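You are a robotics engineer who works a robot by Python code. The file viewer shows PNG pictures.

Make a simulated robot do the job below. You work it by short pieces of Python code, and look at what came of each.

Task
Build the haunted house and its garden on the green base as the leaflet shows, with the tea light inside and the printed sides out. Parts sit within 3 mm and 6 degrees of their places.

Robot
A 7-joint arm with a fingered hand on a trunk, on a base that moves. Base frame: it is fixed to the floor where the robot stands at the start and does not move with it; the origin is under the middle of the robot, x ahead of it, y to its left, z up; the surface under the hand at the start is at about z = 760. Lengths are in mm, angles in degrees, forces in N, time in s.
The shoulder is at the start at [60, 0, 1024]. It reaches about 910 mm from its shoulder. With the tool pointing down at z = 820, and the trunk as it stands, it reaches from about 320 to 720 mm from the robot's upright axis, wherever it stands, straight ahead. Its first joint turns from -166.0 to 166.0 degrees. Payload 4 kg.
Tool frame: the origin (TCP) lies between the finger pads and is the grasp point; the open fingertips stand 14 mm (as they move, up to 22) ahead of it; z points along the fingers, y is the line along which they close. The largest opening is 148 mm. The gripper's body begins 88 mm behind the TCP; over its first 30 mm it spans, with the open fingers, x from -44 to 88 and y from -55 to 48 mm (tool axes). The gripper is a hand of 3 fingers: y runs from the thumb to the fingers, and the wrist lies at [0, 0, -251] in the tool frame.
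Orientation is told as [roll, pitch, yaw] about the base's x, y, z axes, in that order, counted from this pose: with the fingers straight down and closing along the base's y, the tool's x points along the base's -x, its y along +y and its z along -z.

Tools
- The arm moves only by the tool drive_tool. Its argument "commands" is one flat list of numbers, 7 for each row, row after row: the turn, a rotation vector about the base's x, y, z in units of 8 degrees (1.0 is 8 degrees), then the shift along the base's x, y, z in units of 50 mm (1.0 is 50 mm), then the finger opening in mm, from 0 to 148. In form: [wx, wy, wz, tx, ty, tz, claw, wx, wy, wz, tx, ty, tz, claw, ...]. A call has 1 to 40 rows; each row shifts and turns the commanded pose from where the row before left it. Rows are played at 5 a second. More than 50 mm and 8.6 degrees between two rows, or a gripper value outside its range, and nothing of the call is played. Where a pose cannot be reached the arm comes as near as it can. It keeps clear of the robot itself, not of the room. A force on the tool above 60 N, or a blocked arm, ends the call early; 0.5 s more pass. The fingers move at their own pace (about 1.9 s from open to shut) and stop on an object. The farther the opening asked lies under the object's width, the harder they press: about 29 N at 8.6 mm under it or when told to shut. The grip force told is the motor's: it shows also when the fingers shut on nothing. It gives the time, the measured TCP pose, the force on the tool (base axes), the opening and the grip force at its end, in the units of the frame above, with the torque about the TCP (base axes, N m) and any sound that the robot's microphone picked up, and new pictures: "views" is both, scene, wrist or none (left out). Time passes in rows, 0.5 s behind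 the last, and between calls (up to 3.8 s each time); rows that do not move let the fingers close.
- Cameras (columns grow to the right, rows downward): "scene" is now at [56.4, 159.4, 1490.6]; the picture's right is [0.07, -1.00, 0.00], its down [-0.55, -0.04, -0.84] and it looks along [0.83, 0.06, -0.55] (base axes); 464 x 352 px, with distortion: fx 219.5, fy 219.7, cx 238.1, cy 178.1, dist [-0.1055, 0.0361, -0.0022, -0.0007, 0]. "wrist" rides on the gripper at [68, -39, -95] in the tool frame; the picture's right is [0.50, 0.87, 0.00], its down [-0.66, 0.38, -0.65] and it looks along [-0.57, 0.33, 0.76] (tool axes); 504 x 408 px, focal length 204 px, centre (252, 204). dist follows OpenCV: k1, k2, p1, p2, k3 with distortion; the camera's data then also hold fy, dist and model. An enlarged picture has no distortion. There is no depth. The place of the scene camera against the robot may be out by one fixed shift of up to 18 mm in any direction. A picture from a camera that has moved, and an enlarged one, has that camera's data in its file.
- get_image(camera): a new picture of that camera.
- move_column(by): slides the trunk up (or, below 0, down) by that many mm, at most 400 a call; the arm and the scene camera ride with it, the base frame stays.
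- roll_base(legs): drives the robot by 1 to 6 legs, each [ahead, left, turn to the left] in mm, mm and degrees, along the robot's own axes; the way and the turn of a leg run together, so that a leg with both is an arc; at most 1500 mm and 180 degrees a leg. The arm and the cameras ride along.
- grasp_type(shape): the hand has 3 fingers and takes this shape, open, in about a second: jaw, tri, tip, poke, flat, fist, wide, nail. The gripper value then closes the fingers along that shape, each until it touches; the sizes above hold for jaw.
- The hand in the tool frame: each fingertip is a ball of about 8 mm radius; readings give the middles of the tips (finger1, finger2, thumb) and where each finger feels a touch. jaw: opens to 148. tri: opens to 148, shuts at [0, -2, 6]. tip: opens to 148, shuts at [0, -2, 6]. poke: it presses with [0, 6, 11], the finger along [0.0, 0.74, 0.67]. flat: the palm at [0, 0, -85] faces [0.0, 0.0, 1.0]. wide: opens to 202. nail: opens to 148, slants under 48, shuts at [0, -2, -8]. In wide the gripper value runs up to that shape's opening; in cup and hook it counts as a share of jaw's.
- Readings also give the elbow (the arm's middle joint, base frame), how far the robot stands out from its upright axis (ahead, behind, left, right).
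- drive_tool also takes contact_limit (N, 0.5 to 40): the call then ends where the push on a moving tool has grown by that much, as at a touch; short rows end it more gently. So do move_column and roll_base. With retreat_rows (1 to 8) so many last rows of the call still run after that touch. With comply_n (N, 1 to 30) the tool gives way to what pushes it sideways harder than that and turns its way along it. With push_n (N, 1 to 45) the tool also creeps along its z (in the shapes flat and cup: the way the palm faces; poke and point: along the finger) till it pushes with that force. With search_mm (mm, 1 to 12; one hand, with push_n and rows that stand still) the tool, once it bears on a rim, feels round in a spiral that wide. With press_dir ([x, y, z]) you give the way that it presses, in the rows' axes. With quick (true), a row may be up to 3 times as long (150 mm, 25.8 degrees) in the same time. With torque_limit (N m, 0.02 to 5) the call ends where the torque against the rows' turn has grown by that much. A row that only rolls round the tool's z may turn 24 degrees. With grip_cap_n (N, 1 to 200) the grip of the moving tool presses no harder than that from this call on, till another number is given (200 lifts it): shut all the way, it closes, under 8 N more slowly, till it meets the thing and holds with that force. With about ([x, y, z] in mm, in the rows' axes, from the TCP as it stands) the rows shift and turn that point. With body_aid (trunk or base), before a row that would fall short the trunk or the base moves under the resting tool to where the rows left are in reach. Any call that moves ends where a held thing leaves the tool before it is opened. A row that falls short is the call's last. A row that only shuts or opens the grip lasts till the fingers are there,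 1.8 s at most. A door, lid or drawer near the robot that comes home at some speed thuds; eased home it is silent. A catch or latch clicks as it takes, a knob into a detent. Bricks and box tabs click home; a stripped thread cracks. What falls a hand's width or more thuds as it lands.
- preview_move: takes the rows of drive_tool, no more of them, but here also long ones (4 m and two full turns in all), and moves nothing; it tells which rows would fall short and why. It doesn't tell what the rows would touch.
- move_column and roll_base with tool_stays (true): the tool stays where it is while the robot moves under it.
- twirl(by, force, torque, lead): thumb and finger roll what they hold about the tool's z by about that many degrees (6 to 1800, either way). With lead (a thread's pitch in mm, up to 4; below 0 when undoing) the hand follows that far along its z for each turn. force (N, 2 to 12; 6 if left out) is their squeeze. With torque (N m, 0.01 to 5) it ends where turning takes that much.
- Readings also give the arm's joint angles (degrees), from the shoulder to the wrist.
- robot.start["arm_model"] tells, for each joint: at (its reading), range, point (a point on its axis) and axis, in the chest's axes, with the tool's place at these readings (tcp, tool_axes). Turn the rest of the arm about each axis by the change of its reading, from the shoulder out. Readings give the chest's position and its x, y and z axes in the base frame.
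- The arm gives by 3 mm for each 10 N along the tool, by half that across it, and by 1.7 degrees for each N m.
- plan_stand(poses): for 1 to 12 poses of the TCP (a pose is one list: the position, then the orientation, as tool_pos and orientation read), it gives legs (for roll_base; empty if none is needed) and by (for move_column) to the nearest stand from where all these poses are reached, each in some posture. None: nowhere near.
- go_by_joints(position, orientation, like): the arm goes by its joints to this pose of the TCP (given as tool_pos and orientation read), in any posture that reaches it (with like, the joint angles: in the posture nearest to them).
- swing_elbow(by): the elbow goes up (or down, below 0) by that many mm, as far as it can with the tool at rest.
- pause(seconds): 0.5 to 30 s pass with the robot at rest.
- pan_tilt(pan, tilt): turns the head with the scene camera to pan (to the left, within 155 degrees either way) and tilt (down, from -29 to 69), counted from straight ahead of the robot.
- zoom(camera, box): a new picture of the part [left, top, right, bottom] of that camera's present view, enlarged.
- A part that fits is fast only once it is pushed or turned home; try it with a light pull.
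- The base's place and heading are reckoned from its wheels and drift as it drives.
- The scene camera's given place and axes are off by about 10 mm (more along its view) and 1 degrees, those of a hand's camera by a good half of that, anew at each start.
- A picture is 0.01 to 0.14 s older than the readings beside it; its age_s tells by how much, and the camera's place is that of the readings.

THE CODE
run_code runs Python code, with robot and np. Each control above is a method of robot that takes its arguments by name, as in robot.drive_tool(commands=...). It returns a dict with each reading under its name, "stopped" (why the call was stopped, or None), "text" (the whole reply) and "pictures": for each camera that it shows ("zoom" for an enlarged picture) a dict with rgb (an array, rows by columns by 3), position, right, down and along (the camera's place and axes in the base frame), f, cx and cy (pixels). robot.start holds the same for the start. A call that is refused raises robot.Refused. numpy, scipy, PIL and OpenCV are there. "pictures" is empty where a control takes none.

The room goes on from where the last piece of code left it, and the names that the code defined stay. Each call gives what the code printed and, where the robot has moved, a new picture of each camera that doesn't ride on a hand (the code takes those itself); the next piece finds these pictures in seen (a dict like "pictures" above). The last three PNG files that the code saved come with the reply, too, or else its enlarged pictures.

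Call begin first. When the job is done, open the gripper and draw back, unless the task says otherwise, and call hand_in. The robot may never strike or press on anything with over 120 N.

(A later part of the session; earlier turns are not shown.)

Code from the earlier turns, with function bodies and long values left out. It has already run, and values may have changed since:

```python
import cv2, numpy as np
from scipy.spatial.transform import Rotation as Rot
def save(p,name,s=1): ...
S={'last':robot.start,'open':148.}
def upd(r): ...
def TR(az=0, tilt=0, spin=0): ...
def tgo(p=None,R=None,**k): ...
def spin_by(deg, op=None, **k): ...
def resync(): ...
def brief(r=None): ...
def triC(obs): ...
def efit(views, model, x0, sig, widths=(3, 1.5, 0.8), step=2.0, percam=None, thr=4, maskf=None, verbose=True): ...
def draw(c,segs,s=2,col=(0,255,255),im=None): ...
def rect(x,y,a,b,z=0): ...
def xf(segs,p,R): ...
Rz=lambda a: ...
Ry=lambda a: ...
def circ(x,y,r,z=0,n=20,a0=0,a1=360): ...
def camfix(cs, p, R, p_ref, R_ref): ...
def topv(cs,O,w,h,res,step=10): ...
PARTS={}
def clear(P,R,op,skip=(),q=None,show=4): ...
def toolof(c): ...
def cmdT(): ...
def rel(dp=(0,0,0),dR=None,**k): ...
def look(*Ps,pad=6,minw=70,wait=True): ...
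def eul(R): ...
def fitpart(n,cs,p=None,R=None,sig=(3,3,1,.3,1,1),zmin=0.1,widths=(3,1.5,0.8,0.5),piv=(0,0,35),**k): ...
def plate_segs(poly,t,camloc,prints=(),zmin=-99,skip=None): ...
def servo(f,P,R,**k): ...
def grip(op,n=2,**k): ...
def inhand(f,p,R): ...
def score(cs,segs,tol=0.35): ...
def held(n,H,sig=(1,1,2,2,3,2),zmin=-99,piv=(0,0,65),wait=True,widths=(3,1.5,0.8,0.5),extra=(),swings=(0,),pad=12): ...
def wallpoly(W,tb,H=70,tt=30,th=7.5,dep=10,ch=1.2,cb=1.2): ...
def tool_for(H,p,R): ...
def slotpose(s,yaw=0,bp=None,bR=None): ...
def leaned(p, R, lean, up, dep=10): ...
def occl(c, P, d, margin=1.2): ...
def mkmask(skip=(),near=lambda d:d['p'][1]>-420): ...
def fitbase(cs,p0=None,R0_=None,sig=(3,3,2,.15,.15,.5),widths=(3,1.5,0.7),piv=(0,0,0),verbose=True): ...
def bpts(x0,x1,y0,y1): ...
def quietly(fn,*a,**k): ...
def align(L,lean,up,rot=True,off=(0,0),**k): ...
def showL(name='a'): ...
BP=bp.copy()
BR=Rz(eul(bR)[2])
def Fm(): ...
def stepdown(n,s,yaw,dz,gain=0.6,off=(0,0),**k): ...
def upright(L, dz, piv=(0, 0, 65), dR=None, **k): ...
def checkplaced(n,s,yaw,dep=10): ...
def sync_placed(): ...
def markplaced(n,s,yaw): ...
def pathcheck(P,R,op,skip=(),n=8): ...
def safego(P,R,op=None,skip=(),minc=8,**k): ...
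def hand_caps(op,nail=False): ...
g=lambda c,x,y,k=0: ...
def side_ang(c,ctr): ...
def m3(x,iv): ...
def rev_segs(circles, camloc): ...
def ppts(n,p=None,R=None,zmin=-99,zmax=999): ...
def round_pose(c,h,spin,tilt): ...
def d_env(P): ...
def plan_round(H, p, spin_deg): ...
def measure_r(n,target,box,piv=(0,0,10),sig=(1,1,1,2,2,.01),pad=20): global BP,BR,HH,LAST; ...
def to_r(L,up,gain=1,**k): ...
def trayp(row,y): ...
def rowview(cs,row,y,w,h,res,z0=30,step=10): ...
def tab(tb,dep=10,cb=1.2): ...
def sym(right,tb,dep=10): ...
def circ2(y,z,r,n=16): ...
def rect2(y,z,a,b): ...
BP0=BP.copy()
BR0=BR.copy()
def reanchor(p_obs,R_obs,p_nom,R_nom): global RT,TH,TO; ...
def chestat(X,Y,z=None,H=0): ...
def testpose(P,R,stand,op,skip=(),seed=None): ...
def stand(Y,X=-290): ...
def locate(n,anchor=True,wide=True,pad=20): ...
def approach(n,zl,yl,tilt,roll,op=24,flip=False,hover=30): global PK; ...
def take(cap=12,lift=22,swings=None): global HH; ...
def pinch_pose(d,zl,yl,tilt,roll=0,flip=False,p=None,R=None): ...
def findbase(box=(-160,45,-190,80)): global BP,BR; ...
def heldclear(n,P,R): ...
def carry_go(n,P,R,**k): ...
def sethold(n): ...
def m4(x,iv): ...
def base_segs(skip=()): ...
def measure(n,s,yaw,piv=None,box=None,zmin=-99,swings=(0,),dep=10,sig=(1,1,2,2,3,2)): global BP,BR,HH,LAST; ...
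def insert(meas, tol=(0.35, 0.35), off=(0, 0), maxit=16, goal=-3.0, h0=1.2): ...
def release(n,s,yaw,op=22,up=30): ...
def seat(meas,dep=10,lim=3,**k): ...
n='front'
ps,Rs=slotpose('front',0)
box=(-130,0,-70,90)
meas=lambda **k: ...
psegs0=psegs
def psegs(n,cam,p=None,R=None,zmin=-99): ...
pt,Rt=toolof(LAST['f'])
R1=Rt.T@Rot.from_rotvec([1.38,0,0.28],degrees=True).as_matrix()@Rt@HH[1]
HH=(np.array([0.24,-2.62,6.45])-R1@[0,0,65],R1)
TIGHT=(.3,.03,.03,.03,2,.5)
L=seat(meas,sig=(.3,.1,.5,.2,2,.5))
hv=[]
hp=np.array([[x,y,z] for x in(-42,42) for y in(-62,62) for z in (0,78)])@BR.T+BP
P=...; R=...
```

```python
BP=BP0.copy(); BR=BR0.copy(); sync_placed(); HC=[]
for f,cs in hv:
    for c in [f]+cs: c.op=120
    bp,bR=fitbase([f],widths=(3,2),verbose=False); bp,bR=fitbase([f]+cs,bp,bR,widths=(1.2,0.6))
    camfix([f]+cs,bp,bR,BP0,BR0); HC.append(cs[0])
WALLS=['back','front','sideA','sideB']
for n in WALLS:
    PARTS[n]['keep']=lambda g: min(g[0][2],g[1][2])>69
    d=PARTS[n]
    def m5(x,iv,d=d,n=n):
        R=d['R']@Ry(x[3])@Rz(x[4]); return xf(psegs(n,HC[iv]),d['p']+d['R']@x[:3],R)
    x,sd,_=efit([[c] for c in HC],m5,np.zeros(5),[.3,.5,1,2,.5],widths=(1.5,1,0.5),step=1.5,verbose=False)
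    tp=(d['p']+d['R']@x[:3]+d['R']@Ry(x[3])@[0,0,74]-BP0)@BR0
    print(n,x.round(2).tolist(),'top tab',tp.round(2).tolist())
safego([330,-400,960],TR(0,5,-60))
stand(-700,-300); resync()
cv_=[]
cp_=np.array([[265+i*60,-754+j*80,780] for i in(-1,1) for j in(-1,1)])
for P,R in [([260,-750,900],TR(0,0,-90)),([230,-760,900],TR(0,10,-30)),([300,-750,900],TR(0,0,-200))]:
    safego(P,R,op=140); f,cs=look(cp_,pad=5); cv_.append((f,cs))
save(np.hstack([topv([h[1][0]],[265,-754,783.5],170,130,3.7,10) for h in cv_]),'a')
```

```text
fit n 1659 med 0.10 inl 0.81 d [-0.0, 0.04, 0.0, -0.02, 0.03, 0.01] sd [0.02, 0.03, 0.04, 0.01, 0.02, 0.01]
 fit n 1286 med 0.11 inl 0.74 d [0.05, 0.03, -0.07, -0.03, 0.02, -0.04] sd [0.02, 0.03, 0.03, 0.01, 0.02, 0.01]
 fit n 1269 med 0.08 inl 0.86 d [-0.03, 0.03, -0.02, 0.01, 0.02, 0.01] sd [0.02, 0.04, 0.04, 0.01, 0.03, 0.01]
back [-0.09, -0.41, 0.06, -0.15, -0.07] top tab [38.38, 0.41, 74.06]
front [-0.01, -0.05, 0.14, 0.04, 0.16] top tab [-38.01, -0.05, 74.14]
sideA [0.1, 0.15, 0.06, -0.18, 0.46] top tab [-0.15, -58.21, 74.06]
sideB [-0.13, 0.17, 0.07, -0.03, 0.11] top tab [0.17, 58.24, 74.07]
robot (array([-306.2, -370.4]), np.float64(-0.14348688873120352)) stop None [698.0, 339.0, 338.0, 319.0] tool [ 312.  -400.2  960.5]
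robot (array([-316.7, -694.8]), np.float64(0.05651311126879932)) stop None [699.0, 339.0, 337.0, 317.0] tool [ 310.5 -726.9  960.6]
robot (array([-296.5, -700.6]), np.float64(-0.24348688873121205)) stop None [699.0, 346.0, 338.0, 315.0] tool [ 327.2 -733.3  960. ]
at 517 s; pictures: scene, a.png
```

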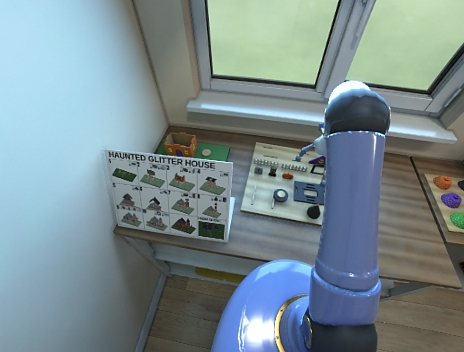

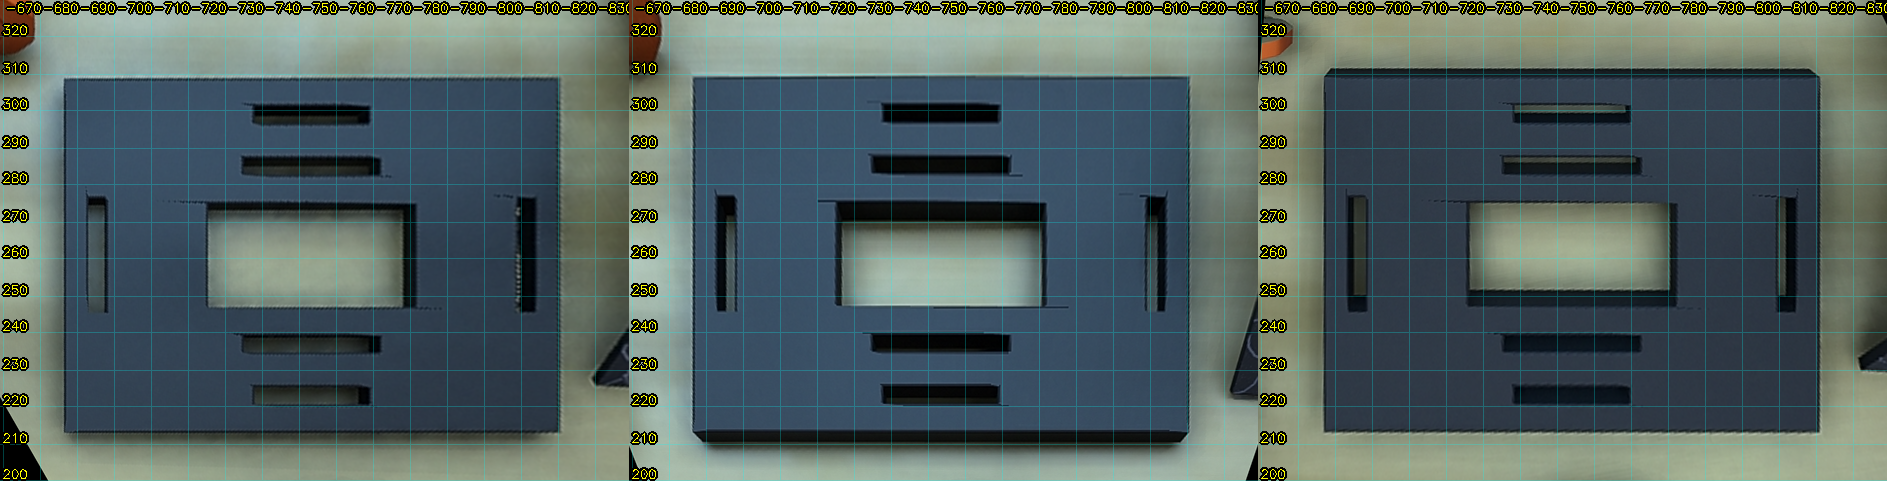

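```python
def ceil_segs(x,cl=None):
    a,b,wa,wb,sx,sw,sl,sy,gx,gw,gl,T=x
    s=rect(0,0,a,b,T)+rect(0,0,wa,wb,T)
    for k in(-1,1): s+=rect(k*sx,0,sw,sl,T)+rect(0,k*sy,sl,sw,T)+rect(k*gx,0,gw,gl,T)
    if cl is not None:
        if abs(cl[0])>a/2+25: k=np.sign(cl[0]); s.append((np.array([k*a/2,-b/2,0]),np.array([k*a/2,b/2,0])))
        if abs(cl[1])>b/2+25: k=np.sign(cl[1]); s.append((np.array([-a/2,k*b/2,0]),np.array([a/2,k*b/2,0])))
        if abs(cl[0])>15: k=-np.sign(cl[0]); s.append((np.array([k*wa/2,-wb/2+6,0]),np.array([k*wa/2,wb/2-6,0])))
    return np.array(s)
CV=[h[1] for h in cv_]; c0=np.array([261,-753.5,775.5])
def m6(x,iv): return xf(ceil_segs(x[4:],CV[iv][0].o-c0),x[:3]-[0,0,x[15]],Rz(x[3]))
x,sd,pc_=efit(CV,m6,[261,-753.5,783.5,0,96,134,28,56,38,5.3,31.4,58,24,4.8,37,8],[2,2,1,1,1,1,1,1,.02,.5,1,.02,.5,.5,1,1],widths=(1.5,1,0.5),step=2.5,percam=[.6,.6,.6,.07,.07,.07])
print(x.round(2).tolist()); CS=x[4:].copy()
save(np.hstack([draw(CV[i][0],m6(x,i),1.8) for i in (1,2)]),'a')
```

```text
fit n 1424 med 0.07 inl 0.88
[261.05, -753.54, 783.27, -0.03, 96.15, 134.41, 28.28, 57.03, 38.0, 5.48, 31.49, 58.0, 23.95, 5.24, 37.69, 8.37]
at 517 s; pictures: a.png
```

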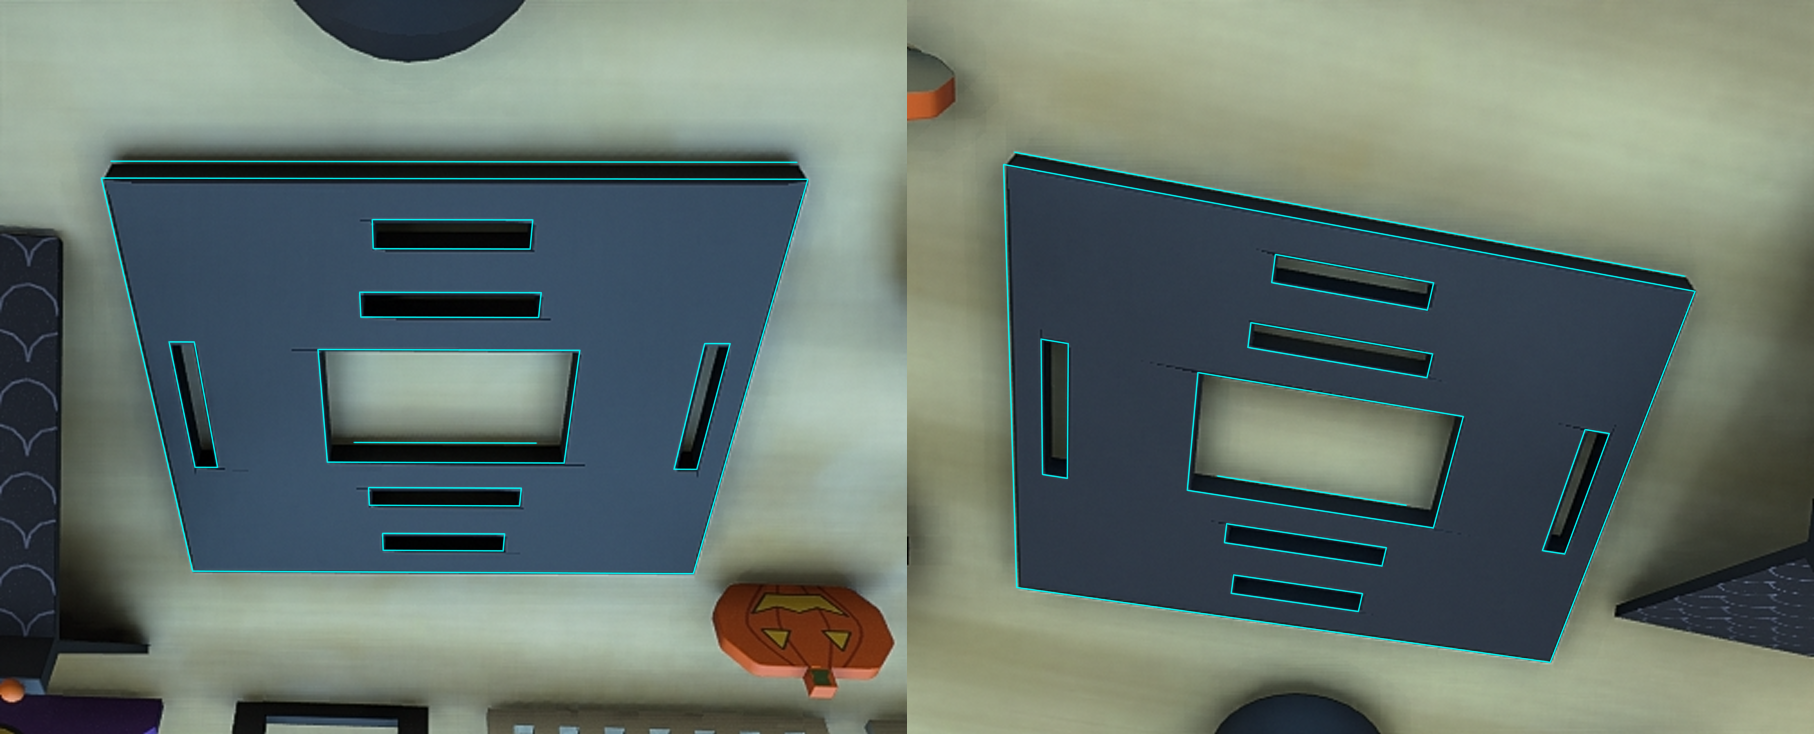

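```python
PARTS['ceil']=dict(box=([-48,-67,0],[48,67,8]),p=np.array([261.05,-753.54,775.2]),R=Rz(-0.03),segf=lambda cl:ceil_segs([96.15,134.4,28.25,57,38,5.45,31.5,58,23.95,5.2,37.65,8.1],cl))
ov=[]
def bx(c,r,h): return np.array([[c[0]+i*r,c[1]+j*r,775+k*h] for i in(-1,1) for j in(-1,1) for k in(0,1)])
for P,R in [([290,-800,900],TR(0,0,-205)),([190,-720,900],TR(0,0,-100)),([130,-790,890],TR(0,15,-30))]:
    safego(P,R,op=140); f,cs=look(bx((165,-762),28,66),bx((168,-864),24,48),bx((285,-875),55,70),bx((227,-630),32,26),pad=3); ov.append((f,cs))
save(np.vstack([np.hstack([c.im for c in h[1]]) for h in ov]),'a',0.95)
```

```text
at 526 s; pictures: scene, a.png
```

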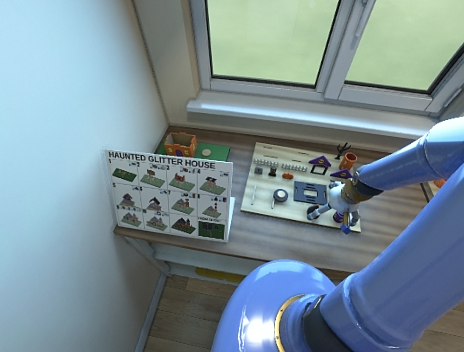

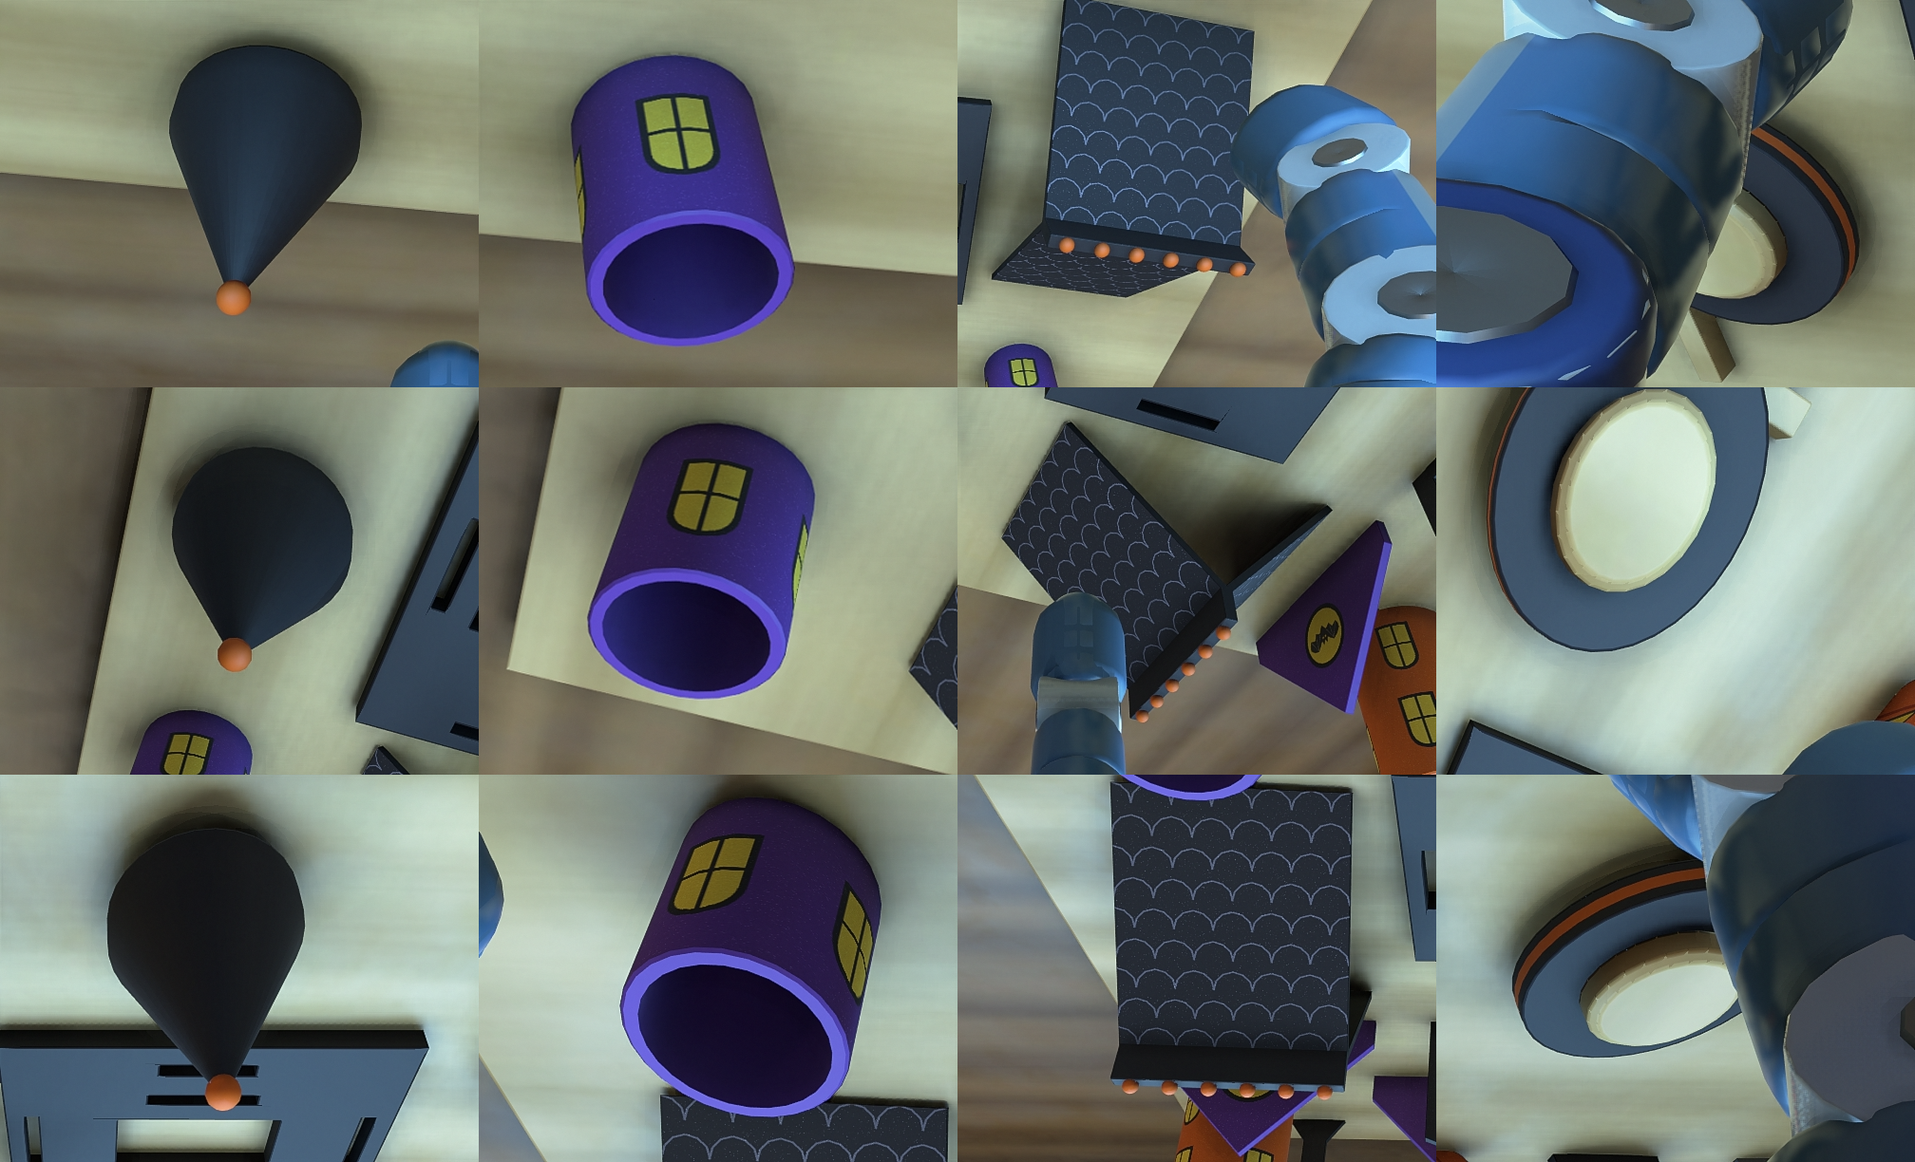

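```python
def G(row,col,x,y): return (ov[row][1][col],(x-478.8*col)/0.95,(y-387.6*row)/0.95)
ball,e=triC([G(0,0,233,298),G(1,0,234.5,655),G(2,0,223,1091.5)]); print('cone ball',ball,e)
CC=[[h[1][0]] for h in ov]
def m7(x,iv):
    a=side_ang(CC[iv][0],ball); return np.array(circ(x[0],x[1],x[2],x[3],12,a-65,a+65))
x,sd,_=efit(CC,m7,[ball[0],ball[1],25,785],[.2,.2,3,5],widths=(4,2,1,0.5),step=1.5); print('cone rim',x,sd)
im1=[draw(CC[i][0],m7(x,i),1) for i in range(3)]; xc=x
pc0,e=triC([G(0,1,691,277),G(1,1,688,633),G(2,1,736,1033)]); print('purple top',pc0,e)
PC=[[h[1][1]] for h in ov]
def m8(x,iv):
    a=side_ang(PC[iv][0],pc0); return np.array(circ(x[0],x[1],x[2],x[4],16,a+95,a+265)+circ(x[0],x[1],x[3],x[4],24)+circ(x[0],x[1],x[5],x[6],12,a-60,a+60))
x,sd,_=efit(PC,m8,[pc0[0],pc0[1],20,17,pc0[2],20,776],[1,1,2,2,2,1,2],widths=(2,1,0.5),step=1.5); print('purple',x,sd); xp=x
im2=[draw(PC[i][0],m8(x,i),1) for i in range(3)]
print('roof ball left',triC([G(0,2,1067,245),G(1,2,1224,634),G(2,2,1324,1092)]),'right',triC([G(0,2,1238,269),G(1,2,1142,717),G(2,2,1130,1086)]))
print('roof eave near-left',triC([G(1,2,1066,424),G(2,2,1352,794),G(0,2,993,277)]),'near right',triC([G(1,2,1003,538),G(2,2,1111,784),G(0,2,1127,297)]),'far left',triC([G(1,2,1331,510),G(2,2,1371,996)]))
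print('ridge base',triC([G(1,2,1222,583),G(2,2,1348,1052)]),'ridge top',triC([G(1,2,1224,619),G(2,2,1345,1083)]))
dc=ov[1][1][3].hit(*G(1,3,1635,489)[1:],799); print('disk',dc, triC([G(1,3,1636,489),G(2,3,1672,1003)]))
save(np.vstack([np.hstack(im1),np.hstack(im2)]),'a',1.1)
```

```text
cone ball [ 166.9 -761.2  844.1] [0.41, 0.86, 0.76]
fit n 82 med 0.11 inl 0.89
cone rim [ 167.3 -761.4   24.8  783.1] [0.1 0.1 0.2 0.3]
purple top [ 164.3 -860.4  819. ] [0.28, 0.88, 1.01]
fit n 257 med 0.06 inl 0.91
purple [ 163.9 -860.1   19.5   17.   820.1   20.   774.4] [0.1 0.1 0.1 0.  0.1 0.3 0.4]
roof ball left (array([ 286. , -843.8,  848.7]), [0.13, 0.78, 0.88]) right (array([ 282. , -903.8,  848.6]), [0.54, 0.75, 1.14])
roof eave near-left (array([ 226.9, -834.3,  776.3]), [1.37, 1.13, 0.5]) near right (array([ 222.1, -905.9,  777.1]), [1.27, 1.29, 0.02]) far left (array([ 346.1, -842. ,  776.6]), [0.86, 0.86])
ridge base (array([ 284.2, -836.9,  834.5]), [1.79, 1.79]) ridge top (array([ 282.8, -837.1,  847.5]), [0.43, 0.43])
disk [ 220.7 -629.6  799. ] (array([ 221.3, -630.3,  800.2]), [0.95, 0.95])
at 526 s; pictures: a.png
```

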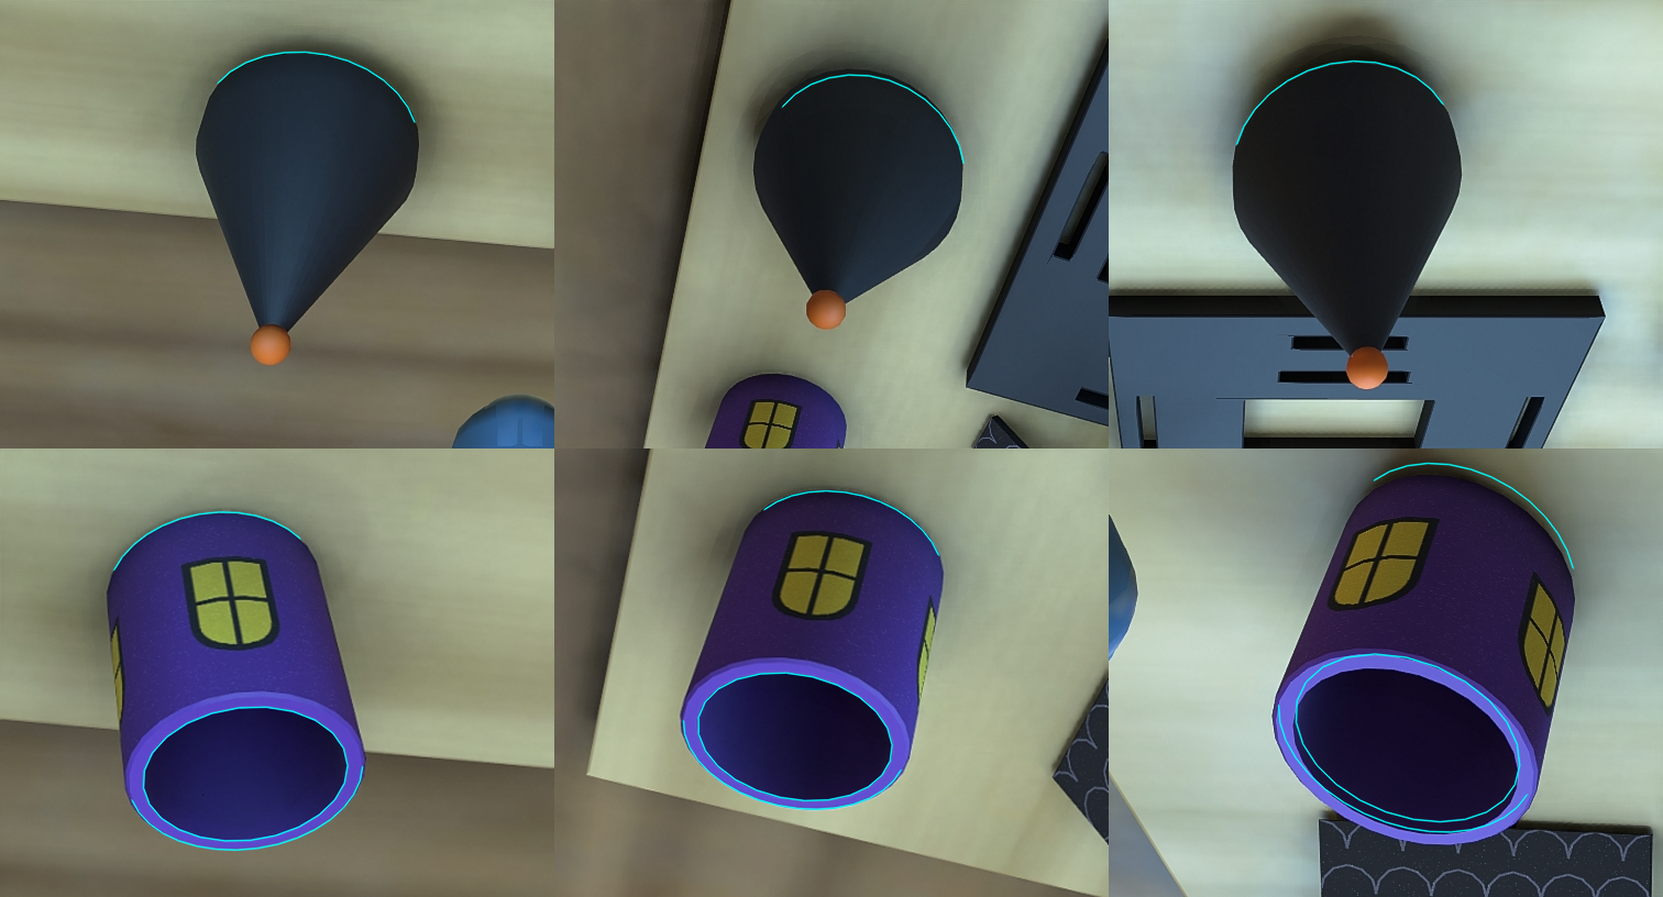

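```python
PARTS['cone']=dict(rev=[(-1,0),(16.5,0),(16.5,8),(25,8),(25,18),(2,66),(3.5,69),(-1,72)],p=np.array([167.1,-761.3,775.]),R=np.eye(3))
PARTS['purple']=dict(rev=[(-1,0),(20,0),(20,45),(-1,45)],p=np.array([164,-860.2,775.]),R=np.eye(3))
PARTS['roof']=dict(prism=[(-61,0),(61,0),(3,60),(3,76),(-3,76),(-3,60)],len=72,p=np.array([284,-873.8,775.]),R=Rz(86.2))
PARTS['disk']['p']=np.array([221,-630,775.])
R=TR(0,0,90); P=np.array([241,-753.5,775.2+14.3]); print(clear(P,R,144,show=6))
safego([200,-760,930],TR(0,0,-10),op=144); safego([241,-753.5,930],TR(0,0,45)); r=safego([241,-753.5,900],R); print(r['joint angles'])
r=safego([241,-753.5,825],R,step=15); print(r['joint angles'],r['fingertips'])
f,cs,p,Rp,sg=None,None,None,None,None
def locate_c(n,p=None,R=None,sig=(3,3,1,.2,.2,1),widths=(3,1.5,0.8,0.5),pad=5):
    f,cs=look(ppts(n,p,R),pad=pad)
    p,Rp,sg=fitpart(n,cs,p,R,sig=sig,piv=(0,0,0),widths=widths); print(n,p,eul(Rp)); return f,cs,p,Rp,sg
f,cs,p,Rp,sg=locate_c('ceil')
save(draw(cs[0],sg,1.6),'a')
```

```text
[(-0.5, 'tray', 0), (4.0, 'ceil', 0), (15.5, 'table', 0), (18.6, 'disk', 6), (20.2, 'roof', 3), (20.8, 'purple', 4)]
[40.9, 46.6, 49.1, 99.5, -42.4, 54.3, -154.7]
[36.8, 53.7, 42.6, 100.0, -48.6, 46.5, -150.5] [[69.1, 40.0, 6.0], [-69.1, 39.7, 5.8], [-0.3, -80.0, 5.9]]
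 fit n 702 med 0.11 inl 0.76 d [-0.06, 0.0, -0.05, 0.02, -0.07, -0.01] sd [0.02, 0.03, 0.06, 0.06, 0.11, 0.03]
ceil [ 262.  -753.4  775.5] [-0.02, 0.22, -0.05]
at 533 s; pictures: scene, a.png
```

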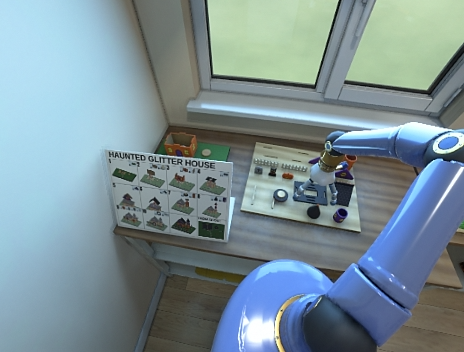

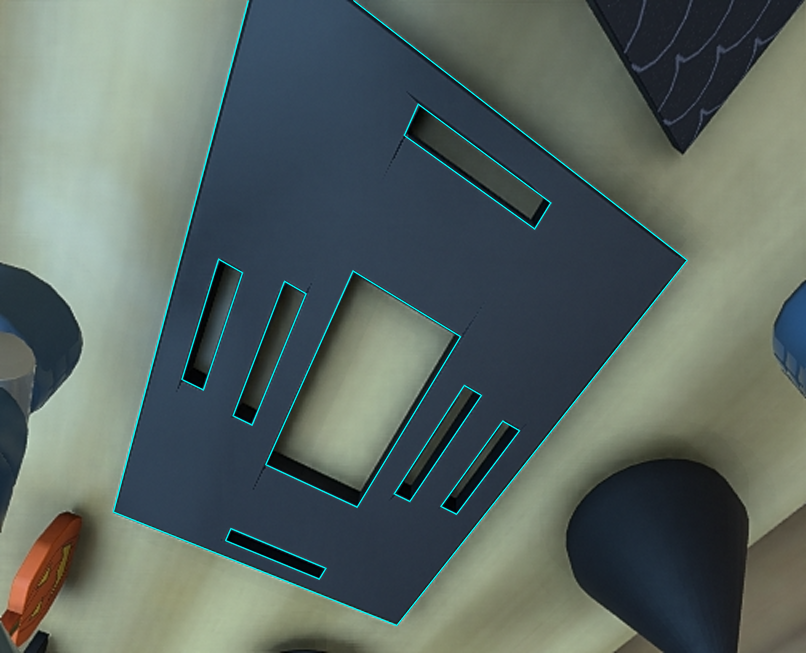

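```python
Rg=Rz(eul(Rp)[2])@TR(0,0,90)
servo(f,p+Rp@[-19,0,14.4+4],Rg,step=6,contact_limit=3)
f,cs,p,Rp,sg=locate_c('ceil',p,Rp)
r=servo(f,p+Rp@[-19,0,14.4-1.5],Rg,step=1,contact_limit=4); print(r['fingertips'])
f,cs,p,Rp,sg=locate_c('ceil',p,Rp); HH=inhand(f,p,Rp); print(HH[0],Fm())
save(draw(f,sg,1.8),'a')
```

```text
servo [  1.8   0.4 -31.4] [-0.15, 0.15, -0.06]
t 534.4 T-pos [ 242.5 -754.7  793.8] F [ 0.4  0.  -0.2] Tq [0.01, -0.03, 0.01] open 142.9 grip 0.0 stop None {}
 fit n 731 med 0.10 inl 0.77 d [-0.06, 0.01, -0.05, 0.03, -0.07, -0.01] sd [0.02, 0.03, 0.05, 0.05, 0.09, 0.03]
ceil [ 261.7 -753.3  775.9] [-0.06, 0.14, 0.02]
 servo [-0.7  0.4 -5.8] [-0.12, 0.12, -0.13]
t 536.3 T-pos [ 241.6 -755.   788.7] F [ 0.4 -0.7 -0.2] Tq [0.01, -0.04, 0.02] open 142.9 grip 0.0 stop None {'touch': [None, None, [0.0, -80.2, 12.7]]}
[[69.1, 40.0, 6.0], [-69.1, 39.7, 5.8], [-0.3, -80.0, 5.9]]
 fit n 728 med 0.10 inl 0.76 d [-0.06, 0.01, -0.06, 0.02, -0.06, -0.02] sd [0.02, 0.03, 0.05, 0.05, 0.09, 0.03]
ceil [ 260.8 -752.1  776.6] [0.03, 0.19, -0.0]
[ -0.7 -18.2  13. ] [-0.1  0.1  0.4]
at 537 s; pictures: scene, a.png
```

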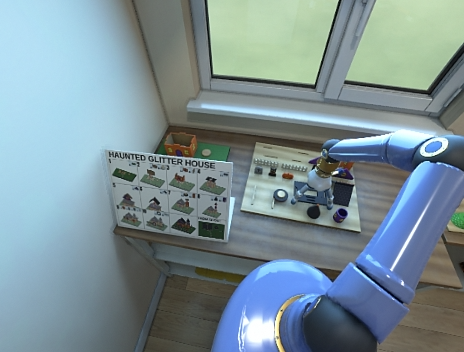

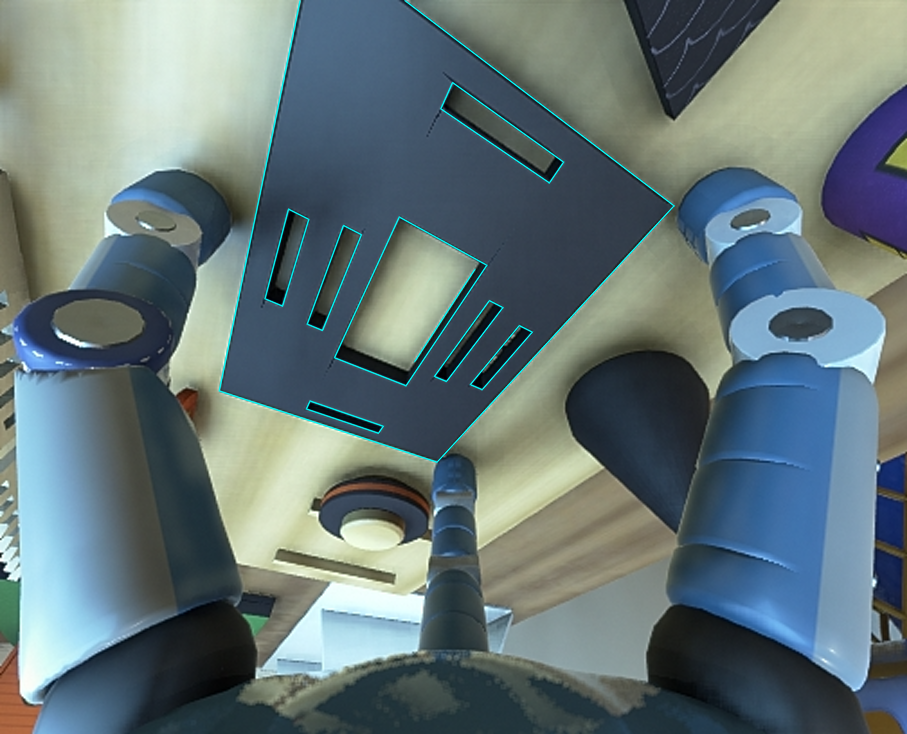

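```python
rel([0,0,-1.0],step=0.5,contact_limit=4); upd(robot.pause(seconds=0.5)); print(Fm())
r=grip(134,2,grip_cap_n=12); print(r['fingertips'])
r=grip(105,4); print(r['fingertips'],Fm())
f,cs,p,Rp,sg,HH=held('ceil',HH,piv=(0,0,0),sig=(3,3,1,1,1,2),pad=5)
r=rel([0,0,4],step=1); print(r['fingertips'])
f,cs,p,Rp,sg,HH=held('ceil',HH,piv=(0,0,0),sig=(2,2,3,2,2,2),pad=5); print(Fm())
save(draw(f,sg,1.8),'a')
```

```text
t 537.8 T-pos [ 242.9 -754.2  788.1] F [-0.2 -1.   3.9] Tq [-0.01, -0.04, -0.04] open 143.0 grip 0.1 stop None {'touch': [[70.6, 40.0, 13.1], [-69.2, 40.1, 13.4], [-0.5, -80.6, 12.0]]}
[-0.5 -0.1  2.5]
t 539.2 T-pos [ 242.5 -754.3  790. ] F [0.1 0.1 8.8] Tq [0.0, 0.33, -0.02] open 132.7 grip 6.2 stop None {'touch': [[60.7, 32.4, 11.5], [-61.1, 31.5, 11.7], [0.1, -67.1, 7.7]]}
[[56.6, 35.1, 8.1], [-57.6, 35.2, 7.9], [0.0, -71.4, 7.1]]
t 540.2 T-pos [ 242.5 -754.3  789.8] F [-0.8  0.1  8.6] Tq [0.0, 0.29, 0.02] open 118.1 grip 11.8 stop None {'touch': [[54.5, 31.1, 10.8], [-54.1, 31.1, 11.0], [0.4, -66.4, 5.6]]}
[[51.1, 34.8, 7.0], [-52.1, 34.3, 6.8], [-0.8, -72.3, 6.6]] [-0.3 -0.   8.6]
fit n 680 med 0.11 inl 0.76 d [-0.07, 0.01, -0.08, 0.04, -0.1, -0.0] sd [0.03, 0.03, 0.05, 0.06, 0.09, 0.04] scores [581]
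ceil at [ 260.8 -753.7  775.4] [0.01, -0.32, -0.36] in-hand pivot [0.26, -18.88, 13.97] turned [-0.02, -0.94, -0.23]
t 541.6 T-pos [ 242.1 -755.2  792.1] F [0.4 0.9 2.5] Tq [0.05, 0.12, 0.02] open 115.9 grip 11.8 stop None {'touch': [[47.8, 28.1, 9.9], [-49.4, 28.9, 9.8], [-0.7, -66.6, 6.3]]}
[[48.3, 35.0, 7.5], [-48.3, 34.3, 8.2], [-0.8, -72.3, 6.6]]
fit n 670 med 0.10 inl 0.79 d [-0.07, 0.0, -0.03, 0.01, -0.1, 0.0] sd [0.02, 0.03, 0.06, 0.06, 0.09, 0.04] scores [579]
ceil at [ 261.7 -753.8  776.6] [-0.01, -1.47, -0.57] in-hand pivot [-0.14, -19.14, 14.58] turned [0.27, -0.71, -0.27]
[-0.7  0.8  2.3]
at 542 s; pictures: scene, a.png
```

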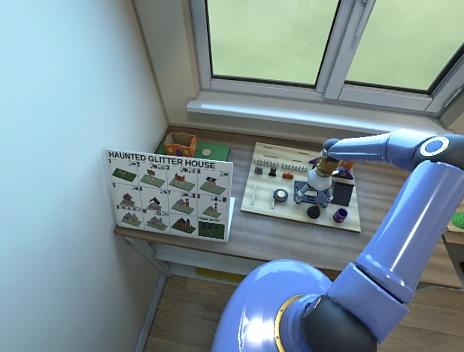

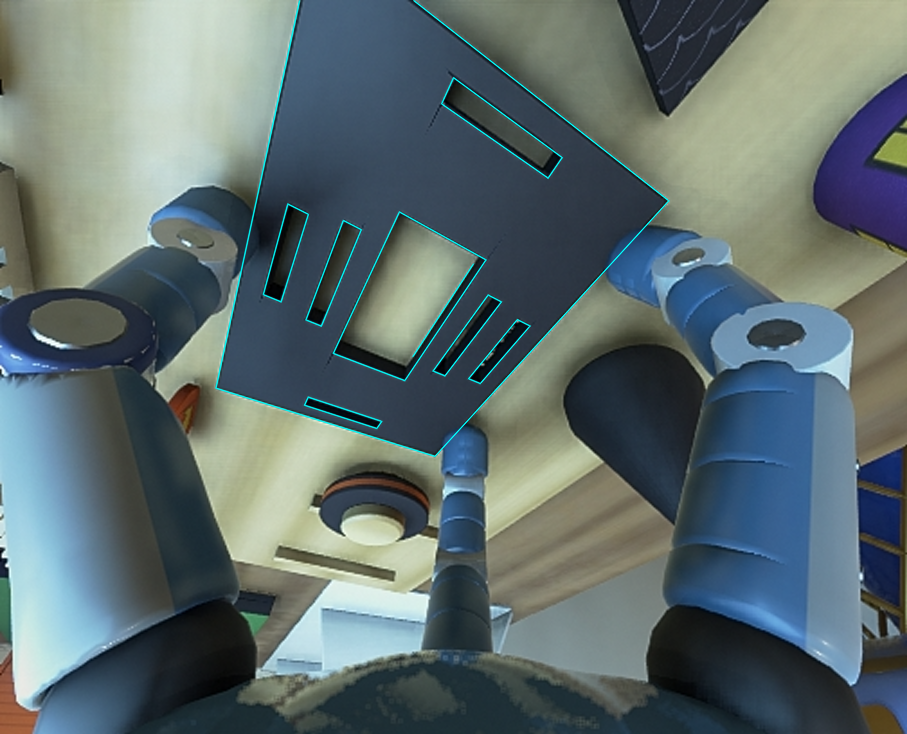

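```python
r=rel([0,0,6],step=1); print(r['fingertips'])
f,cs,p,Rp,sg,HH=held('ceil',HH,piv=(0,0,0),sig=(2,2,3,2,2,2),pad=5); print(Fm())
r=upd(robot.pause(seconds=5)); brief(); print(r['fingertips'])
f,cs,p,Rp,sg,HH=held('ceil',HH,piv=(0,0,0),sig=(2,2,3,2,2,2),pad=5); print(Fm())
save(draw(f,sg,1.8),'a')
```

```text
t 543.7 T-pos [ 242.4 -753.9  797.9] F [ 0.7 -0.1 -1.3] Tq [0.05, 0.05, -0.02] open 108.1 grip 11.3 stop None {'touch': [[48.3, 30.1, 17.4], [-47.3, 29.9, 15.9], [0.0, -65.2, 5.8]]}
[[45.0, 30.8, 7.1], [-43.2, 32.1, 8.2], [0.1, -70.9, 5.5]]
fit n 661 med 0.10 inl 0.80 d [-0.05, 0.02, -0.04, -0.02, -0.05, 0.01] sd [0.02, 0.03, 0.06, 0.06, 0.1, 0.04] scores [601]
ceil at [ 261.9 -754.8  780.1] [-0.23, -4.91, -0.38] in-hand pivot [0.07, -18.35, 17.55] turned [-0.1, -3.26, 0.15]
[-0.4 -0.   0.2]
t 549.2 T-pos [ 242.4 -754.   797.8] F [-0.  -0.6  0.8] Tq [0.04, 0.01, 0.0] open 108.0 grip 10.1 stop None {'touch': [[47.6, 29.8, 17.2], [-46.8, 29.6, 15.9], [0.1, -65.8, 5.7]]}
[[45.0, 30.8, 7.1], [-43.2, 32.1, 8.2], [0.1, -70.9, 5.5]]
fit n 655 med 0.09 inl 0.82 d [-0.05, 0.02, -0.04, -0.01, -0.02, 0.02] sd [0.02, 0.03, 0.06, 0.06, 0.1, 0.04] scores [600]
ceil at [ 261.9 -754.8  780.1] [-0.21, -4.9, -0.4] in-hand pivot [0.07, -18.4, 17.56] turned [0.01, -0.0, -0.02]
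[ 0.  -0.  -0.3]
at 550 s; pictures: scene, a.png
```

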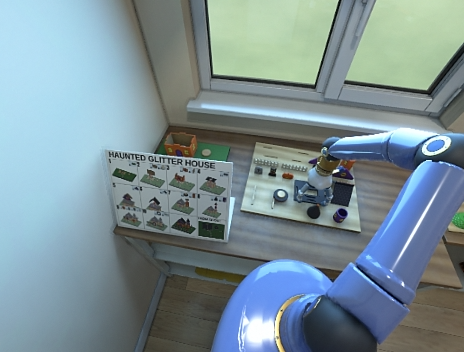

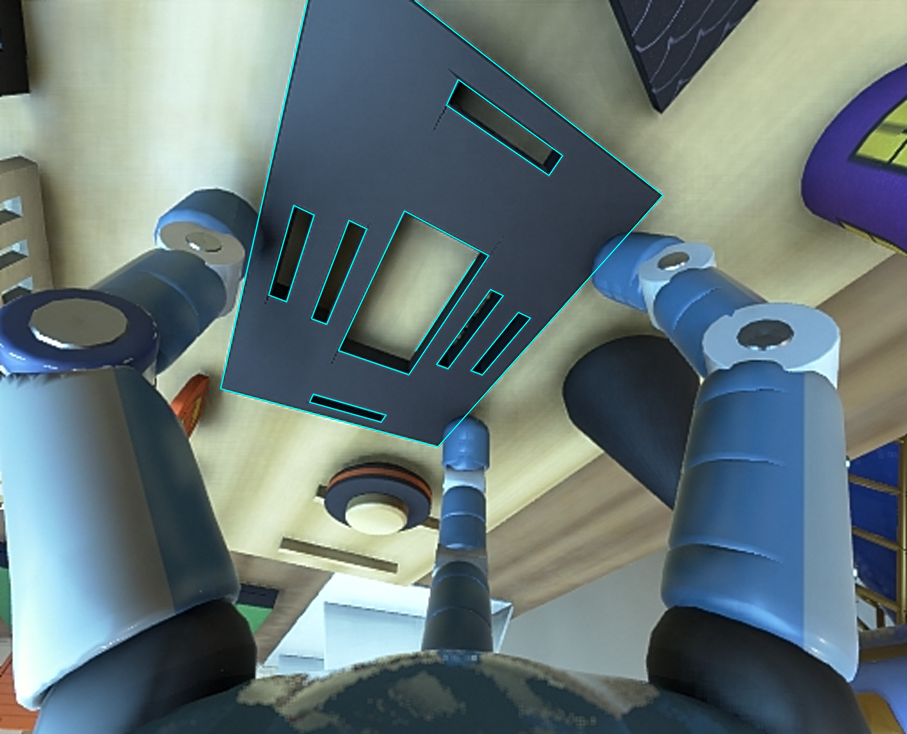

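```python
def rot_about(dR,c,extra=(0,0,0),**k):
    P,R=cmdT(); return tgo(np.array(c)+dR@(P-np.array(c))+extra,dR@R,**k)
r=rot_about(Ry(4.5),[214,-754,783],astep=0.7,step=1,contact_limit=6)
f,cs,p,Rp,sg,HH=held('ceil',HH,piv=(0,0,0),sig=(2,2,3,2,2,2),pad=5); print(Fm())
r=grip(146,3)
rel([0,0,30],step=5,quiet=True); tgo(None,TR(0,0,90),quiet=True)
f,cs,p,Rp,sg=locate_c('ceil',p,Rz(eul(Rp)[2])); PARTS['ceil'].update(p=p,R=Rz(eul(Rp)[2]))
save(draw(f,sg,1.5),'a')
for sp,dy in ((-180,10.7),(0,-10.7)):
    P=p+[0,dy,13.5]; print(sp,clear(P,TR(0,0,sp),122,show=6))
```

```text
t 551.6 T-pos [ 242.3 -754.4  795.3] F [-0.3  0.1 -0.3] Tq [0.09, 0.0, 0.02] open 106.8 grip 8.1 stop None {'touch': [[47.7, 30.6, 16.0], [-46.7, 30.5, 15.6], [0.2, -65.1, 6.2]]}
fit n 670 med 0.07 inl 0.82 d [-0.05, 0.01, -0.02, -0.01, -0.1, -0.01] sd [0.02, 0.03, 0.06, 0.06, 0.09, 0.04] scores [589]
ceil at [ 259.4 -753.7  775. ] [-0.17, -0.66, -0.45] in-hand pivot [0.02, -17.85, 17.73] turned [0.17, -0.16, -0.02]
[ 0.3 -0.2  0.1]
t 554.1 T-pos [ 242.3 -754.4  795.4] F [-0.6  0.1 -0.4] Tq [0.01, -0.03, 0.01] open 144.7 grip 0.1 stop None {}
 fit n 738 med 0.09 inl 0.78 d [-0.06, 0.01, -0.05, 0.02, -0.05, 0.0] sd [0.02, 0.03, 0.06, 0.06, 0.1, 0.03]
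ceil [ 258.2 -754.   775.7] [-0.04, 0.25, -0.64]
-180 [(-0.8, 'tray', 0), (1.2, 'cone', 7), (3.5, 'ceil', 6), (15.2, 'table', 0), (15.7, 'disk', 1), (40.1, 'gate', 4)]
0 [(-11.0, 'roof', 1), (-0.8, 'tray', 0), (3.5, 'ceil', 6), (10.3, 'cone', 4), (15.2, 'table', 0), (40.3, 'pump', 7)]
at 557 s; pictures: scene, a.png
```

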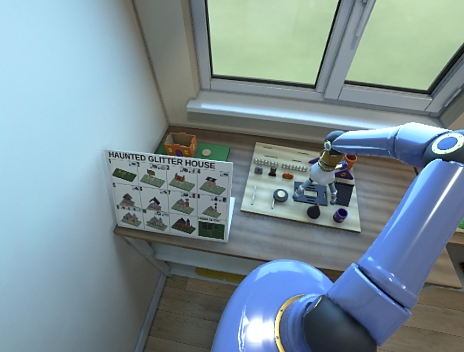

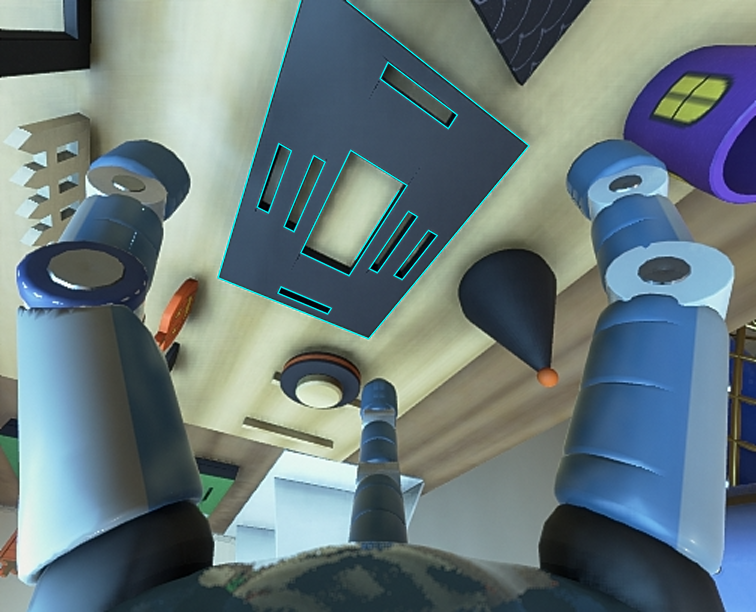

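```python
safego([258,-745,900],TR(0,0,90),op=121)
r=spin_by(-270); print(r['joint angles'])
pc=PARTS['ceil']['p']; Rg=PARTS['ceil']['R']@TR(0,0,-180)
safego(pc+[0.5,10.7,65],Rg,step=15,minc=3)
f,cs,p,Rp,sg=locate_c('ceil')
Rg=Rz(eul(Rp)[2])@TR(0,0,-180)
servo(f,p+Rp@[0.5,10.7,13+12],Rg,step=6,contact_limit=2.5)
f,cs,p,Rp,sg=locate_c('ceil',p,Rp)
r=servo(f,p+Rp@[0.3,10.7,13+2],Rg,step=2,contact_limit=2.5)
f,cs,p,Rp,sg=locate_c('ceil',p,Rp); HH=inhand(f,p,Rp); print(HH[0],Fm(),S['last']['fingertips'])
save(draw(f,sg,1.8),'a')
```

```text
[-5.3, 38.4, -14.2, 95.9, 11.9, 47.0, 76.3]
 fit n 724 med 0.13 inl 0.76 d [-0.01, -0.01, -0.07, 0.02, 0.07, -0.02] sd [0.04, 0.04, 0.09, 0.08, 0.08, 0.05]
ceil [ 259.3 -754.2  775.8] [0.4, 0.35, -0.88]
 servo [  1.9   2.2 -39.9] [0.19, -0.03, -0.12]
t 564.6 T-pos [ 261.1 -742.9  800.8] F [0.  0.  0.9] Tq [-0.05, 0.01, 0.03] open 120.7 grip 0.0 stop None {}
 fit n 710 med 0.07 inl 0.86 d [-0.03, 0.04, 0.01, -0.02, -0.04, 0.01] sd [0.04, 0.03, 0.06, 0.06, 0.06, 0.05]
ceil [ 260.3 -752.8  775.6] [0.01, -0.09, -0.62]
 servo [ -1.   -1.2 -10.8] [-0.42, -0.06, -0.06]
t 566.7 T-pos [ 259.9 -745.1  790.1] F [-0.3  0.3 -0.1] Tq [-0.02, -0.03, 0.01] open 120.7 grip 0.1 stop None {}
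 fit n 686 med 0.07 inl 0.80 d [-0.38, -0.03, -0.28, -0.16, -0.11, 0.14] sd [0.05, 0.03, 0.06, 0.06, 0.06, 0.05]
ceil [ 259.5 -753.3  775.5] [0.06, -0.03, -0.69]
[-0.2 10.  14.5] [ 0.   0.  -0.3] [[59.5, 33.9, 6.0], [-58.7, 33.5, 5.7], [0.3, -67.9, 5.4]]
at 567 s; pictures: scene, a.png
```

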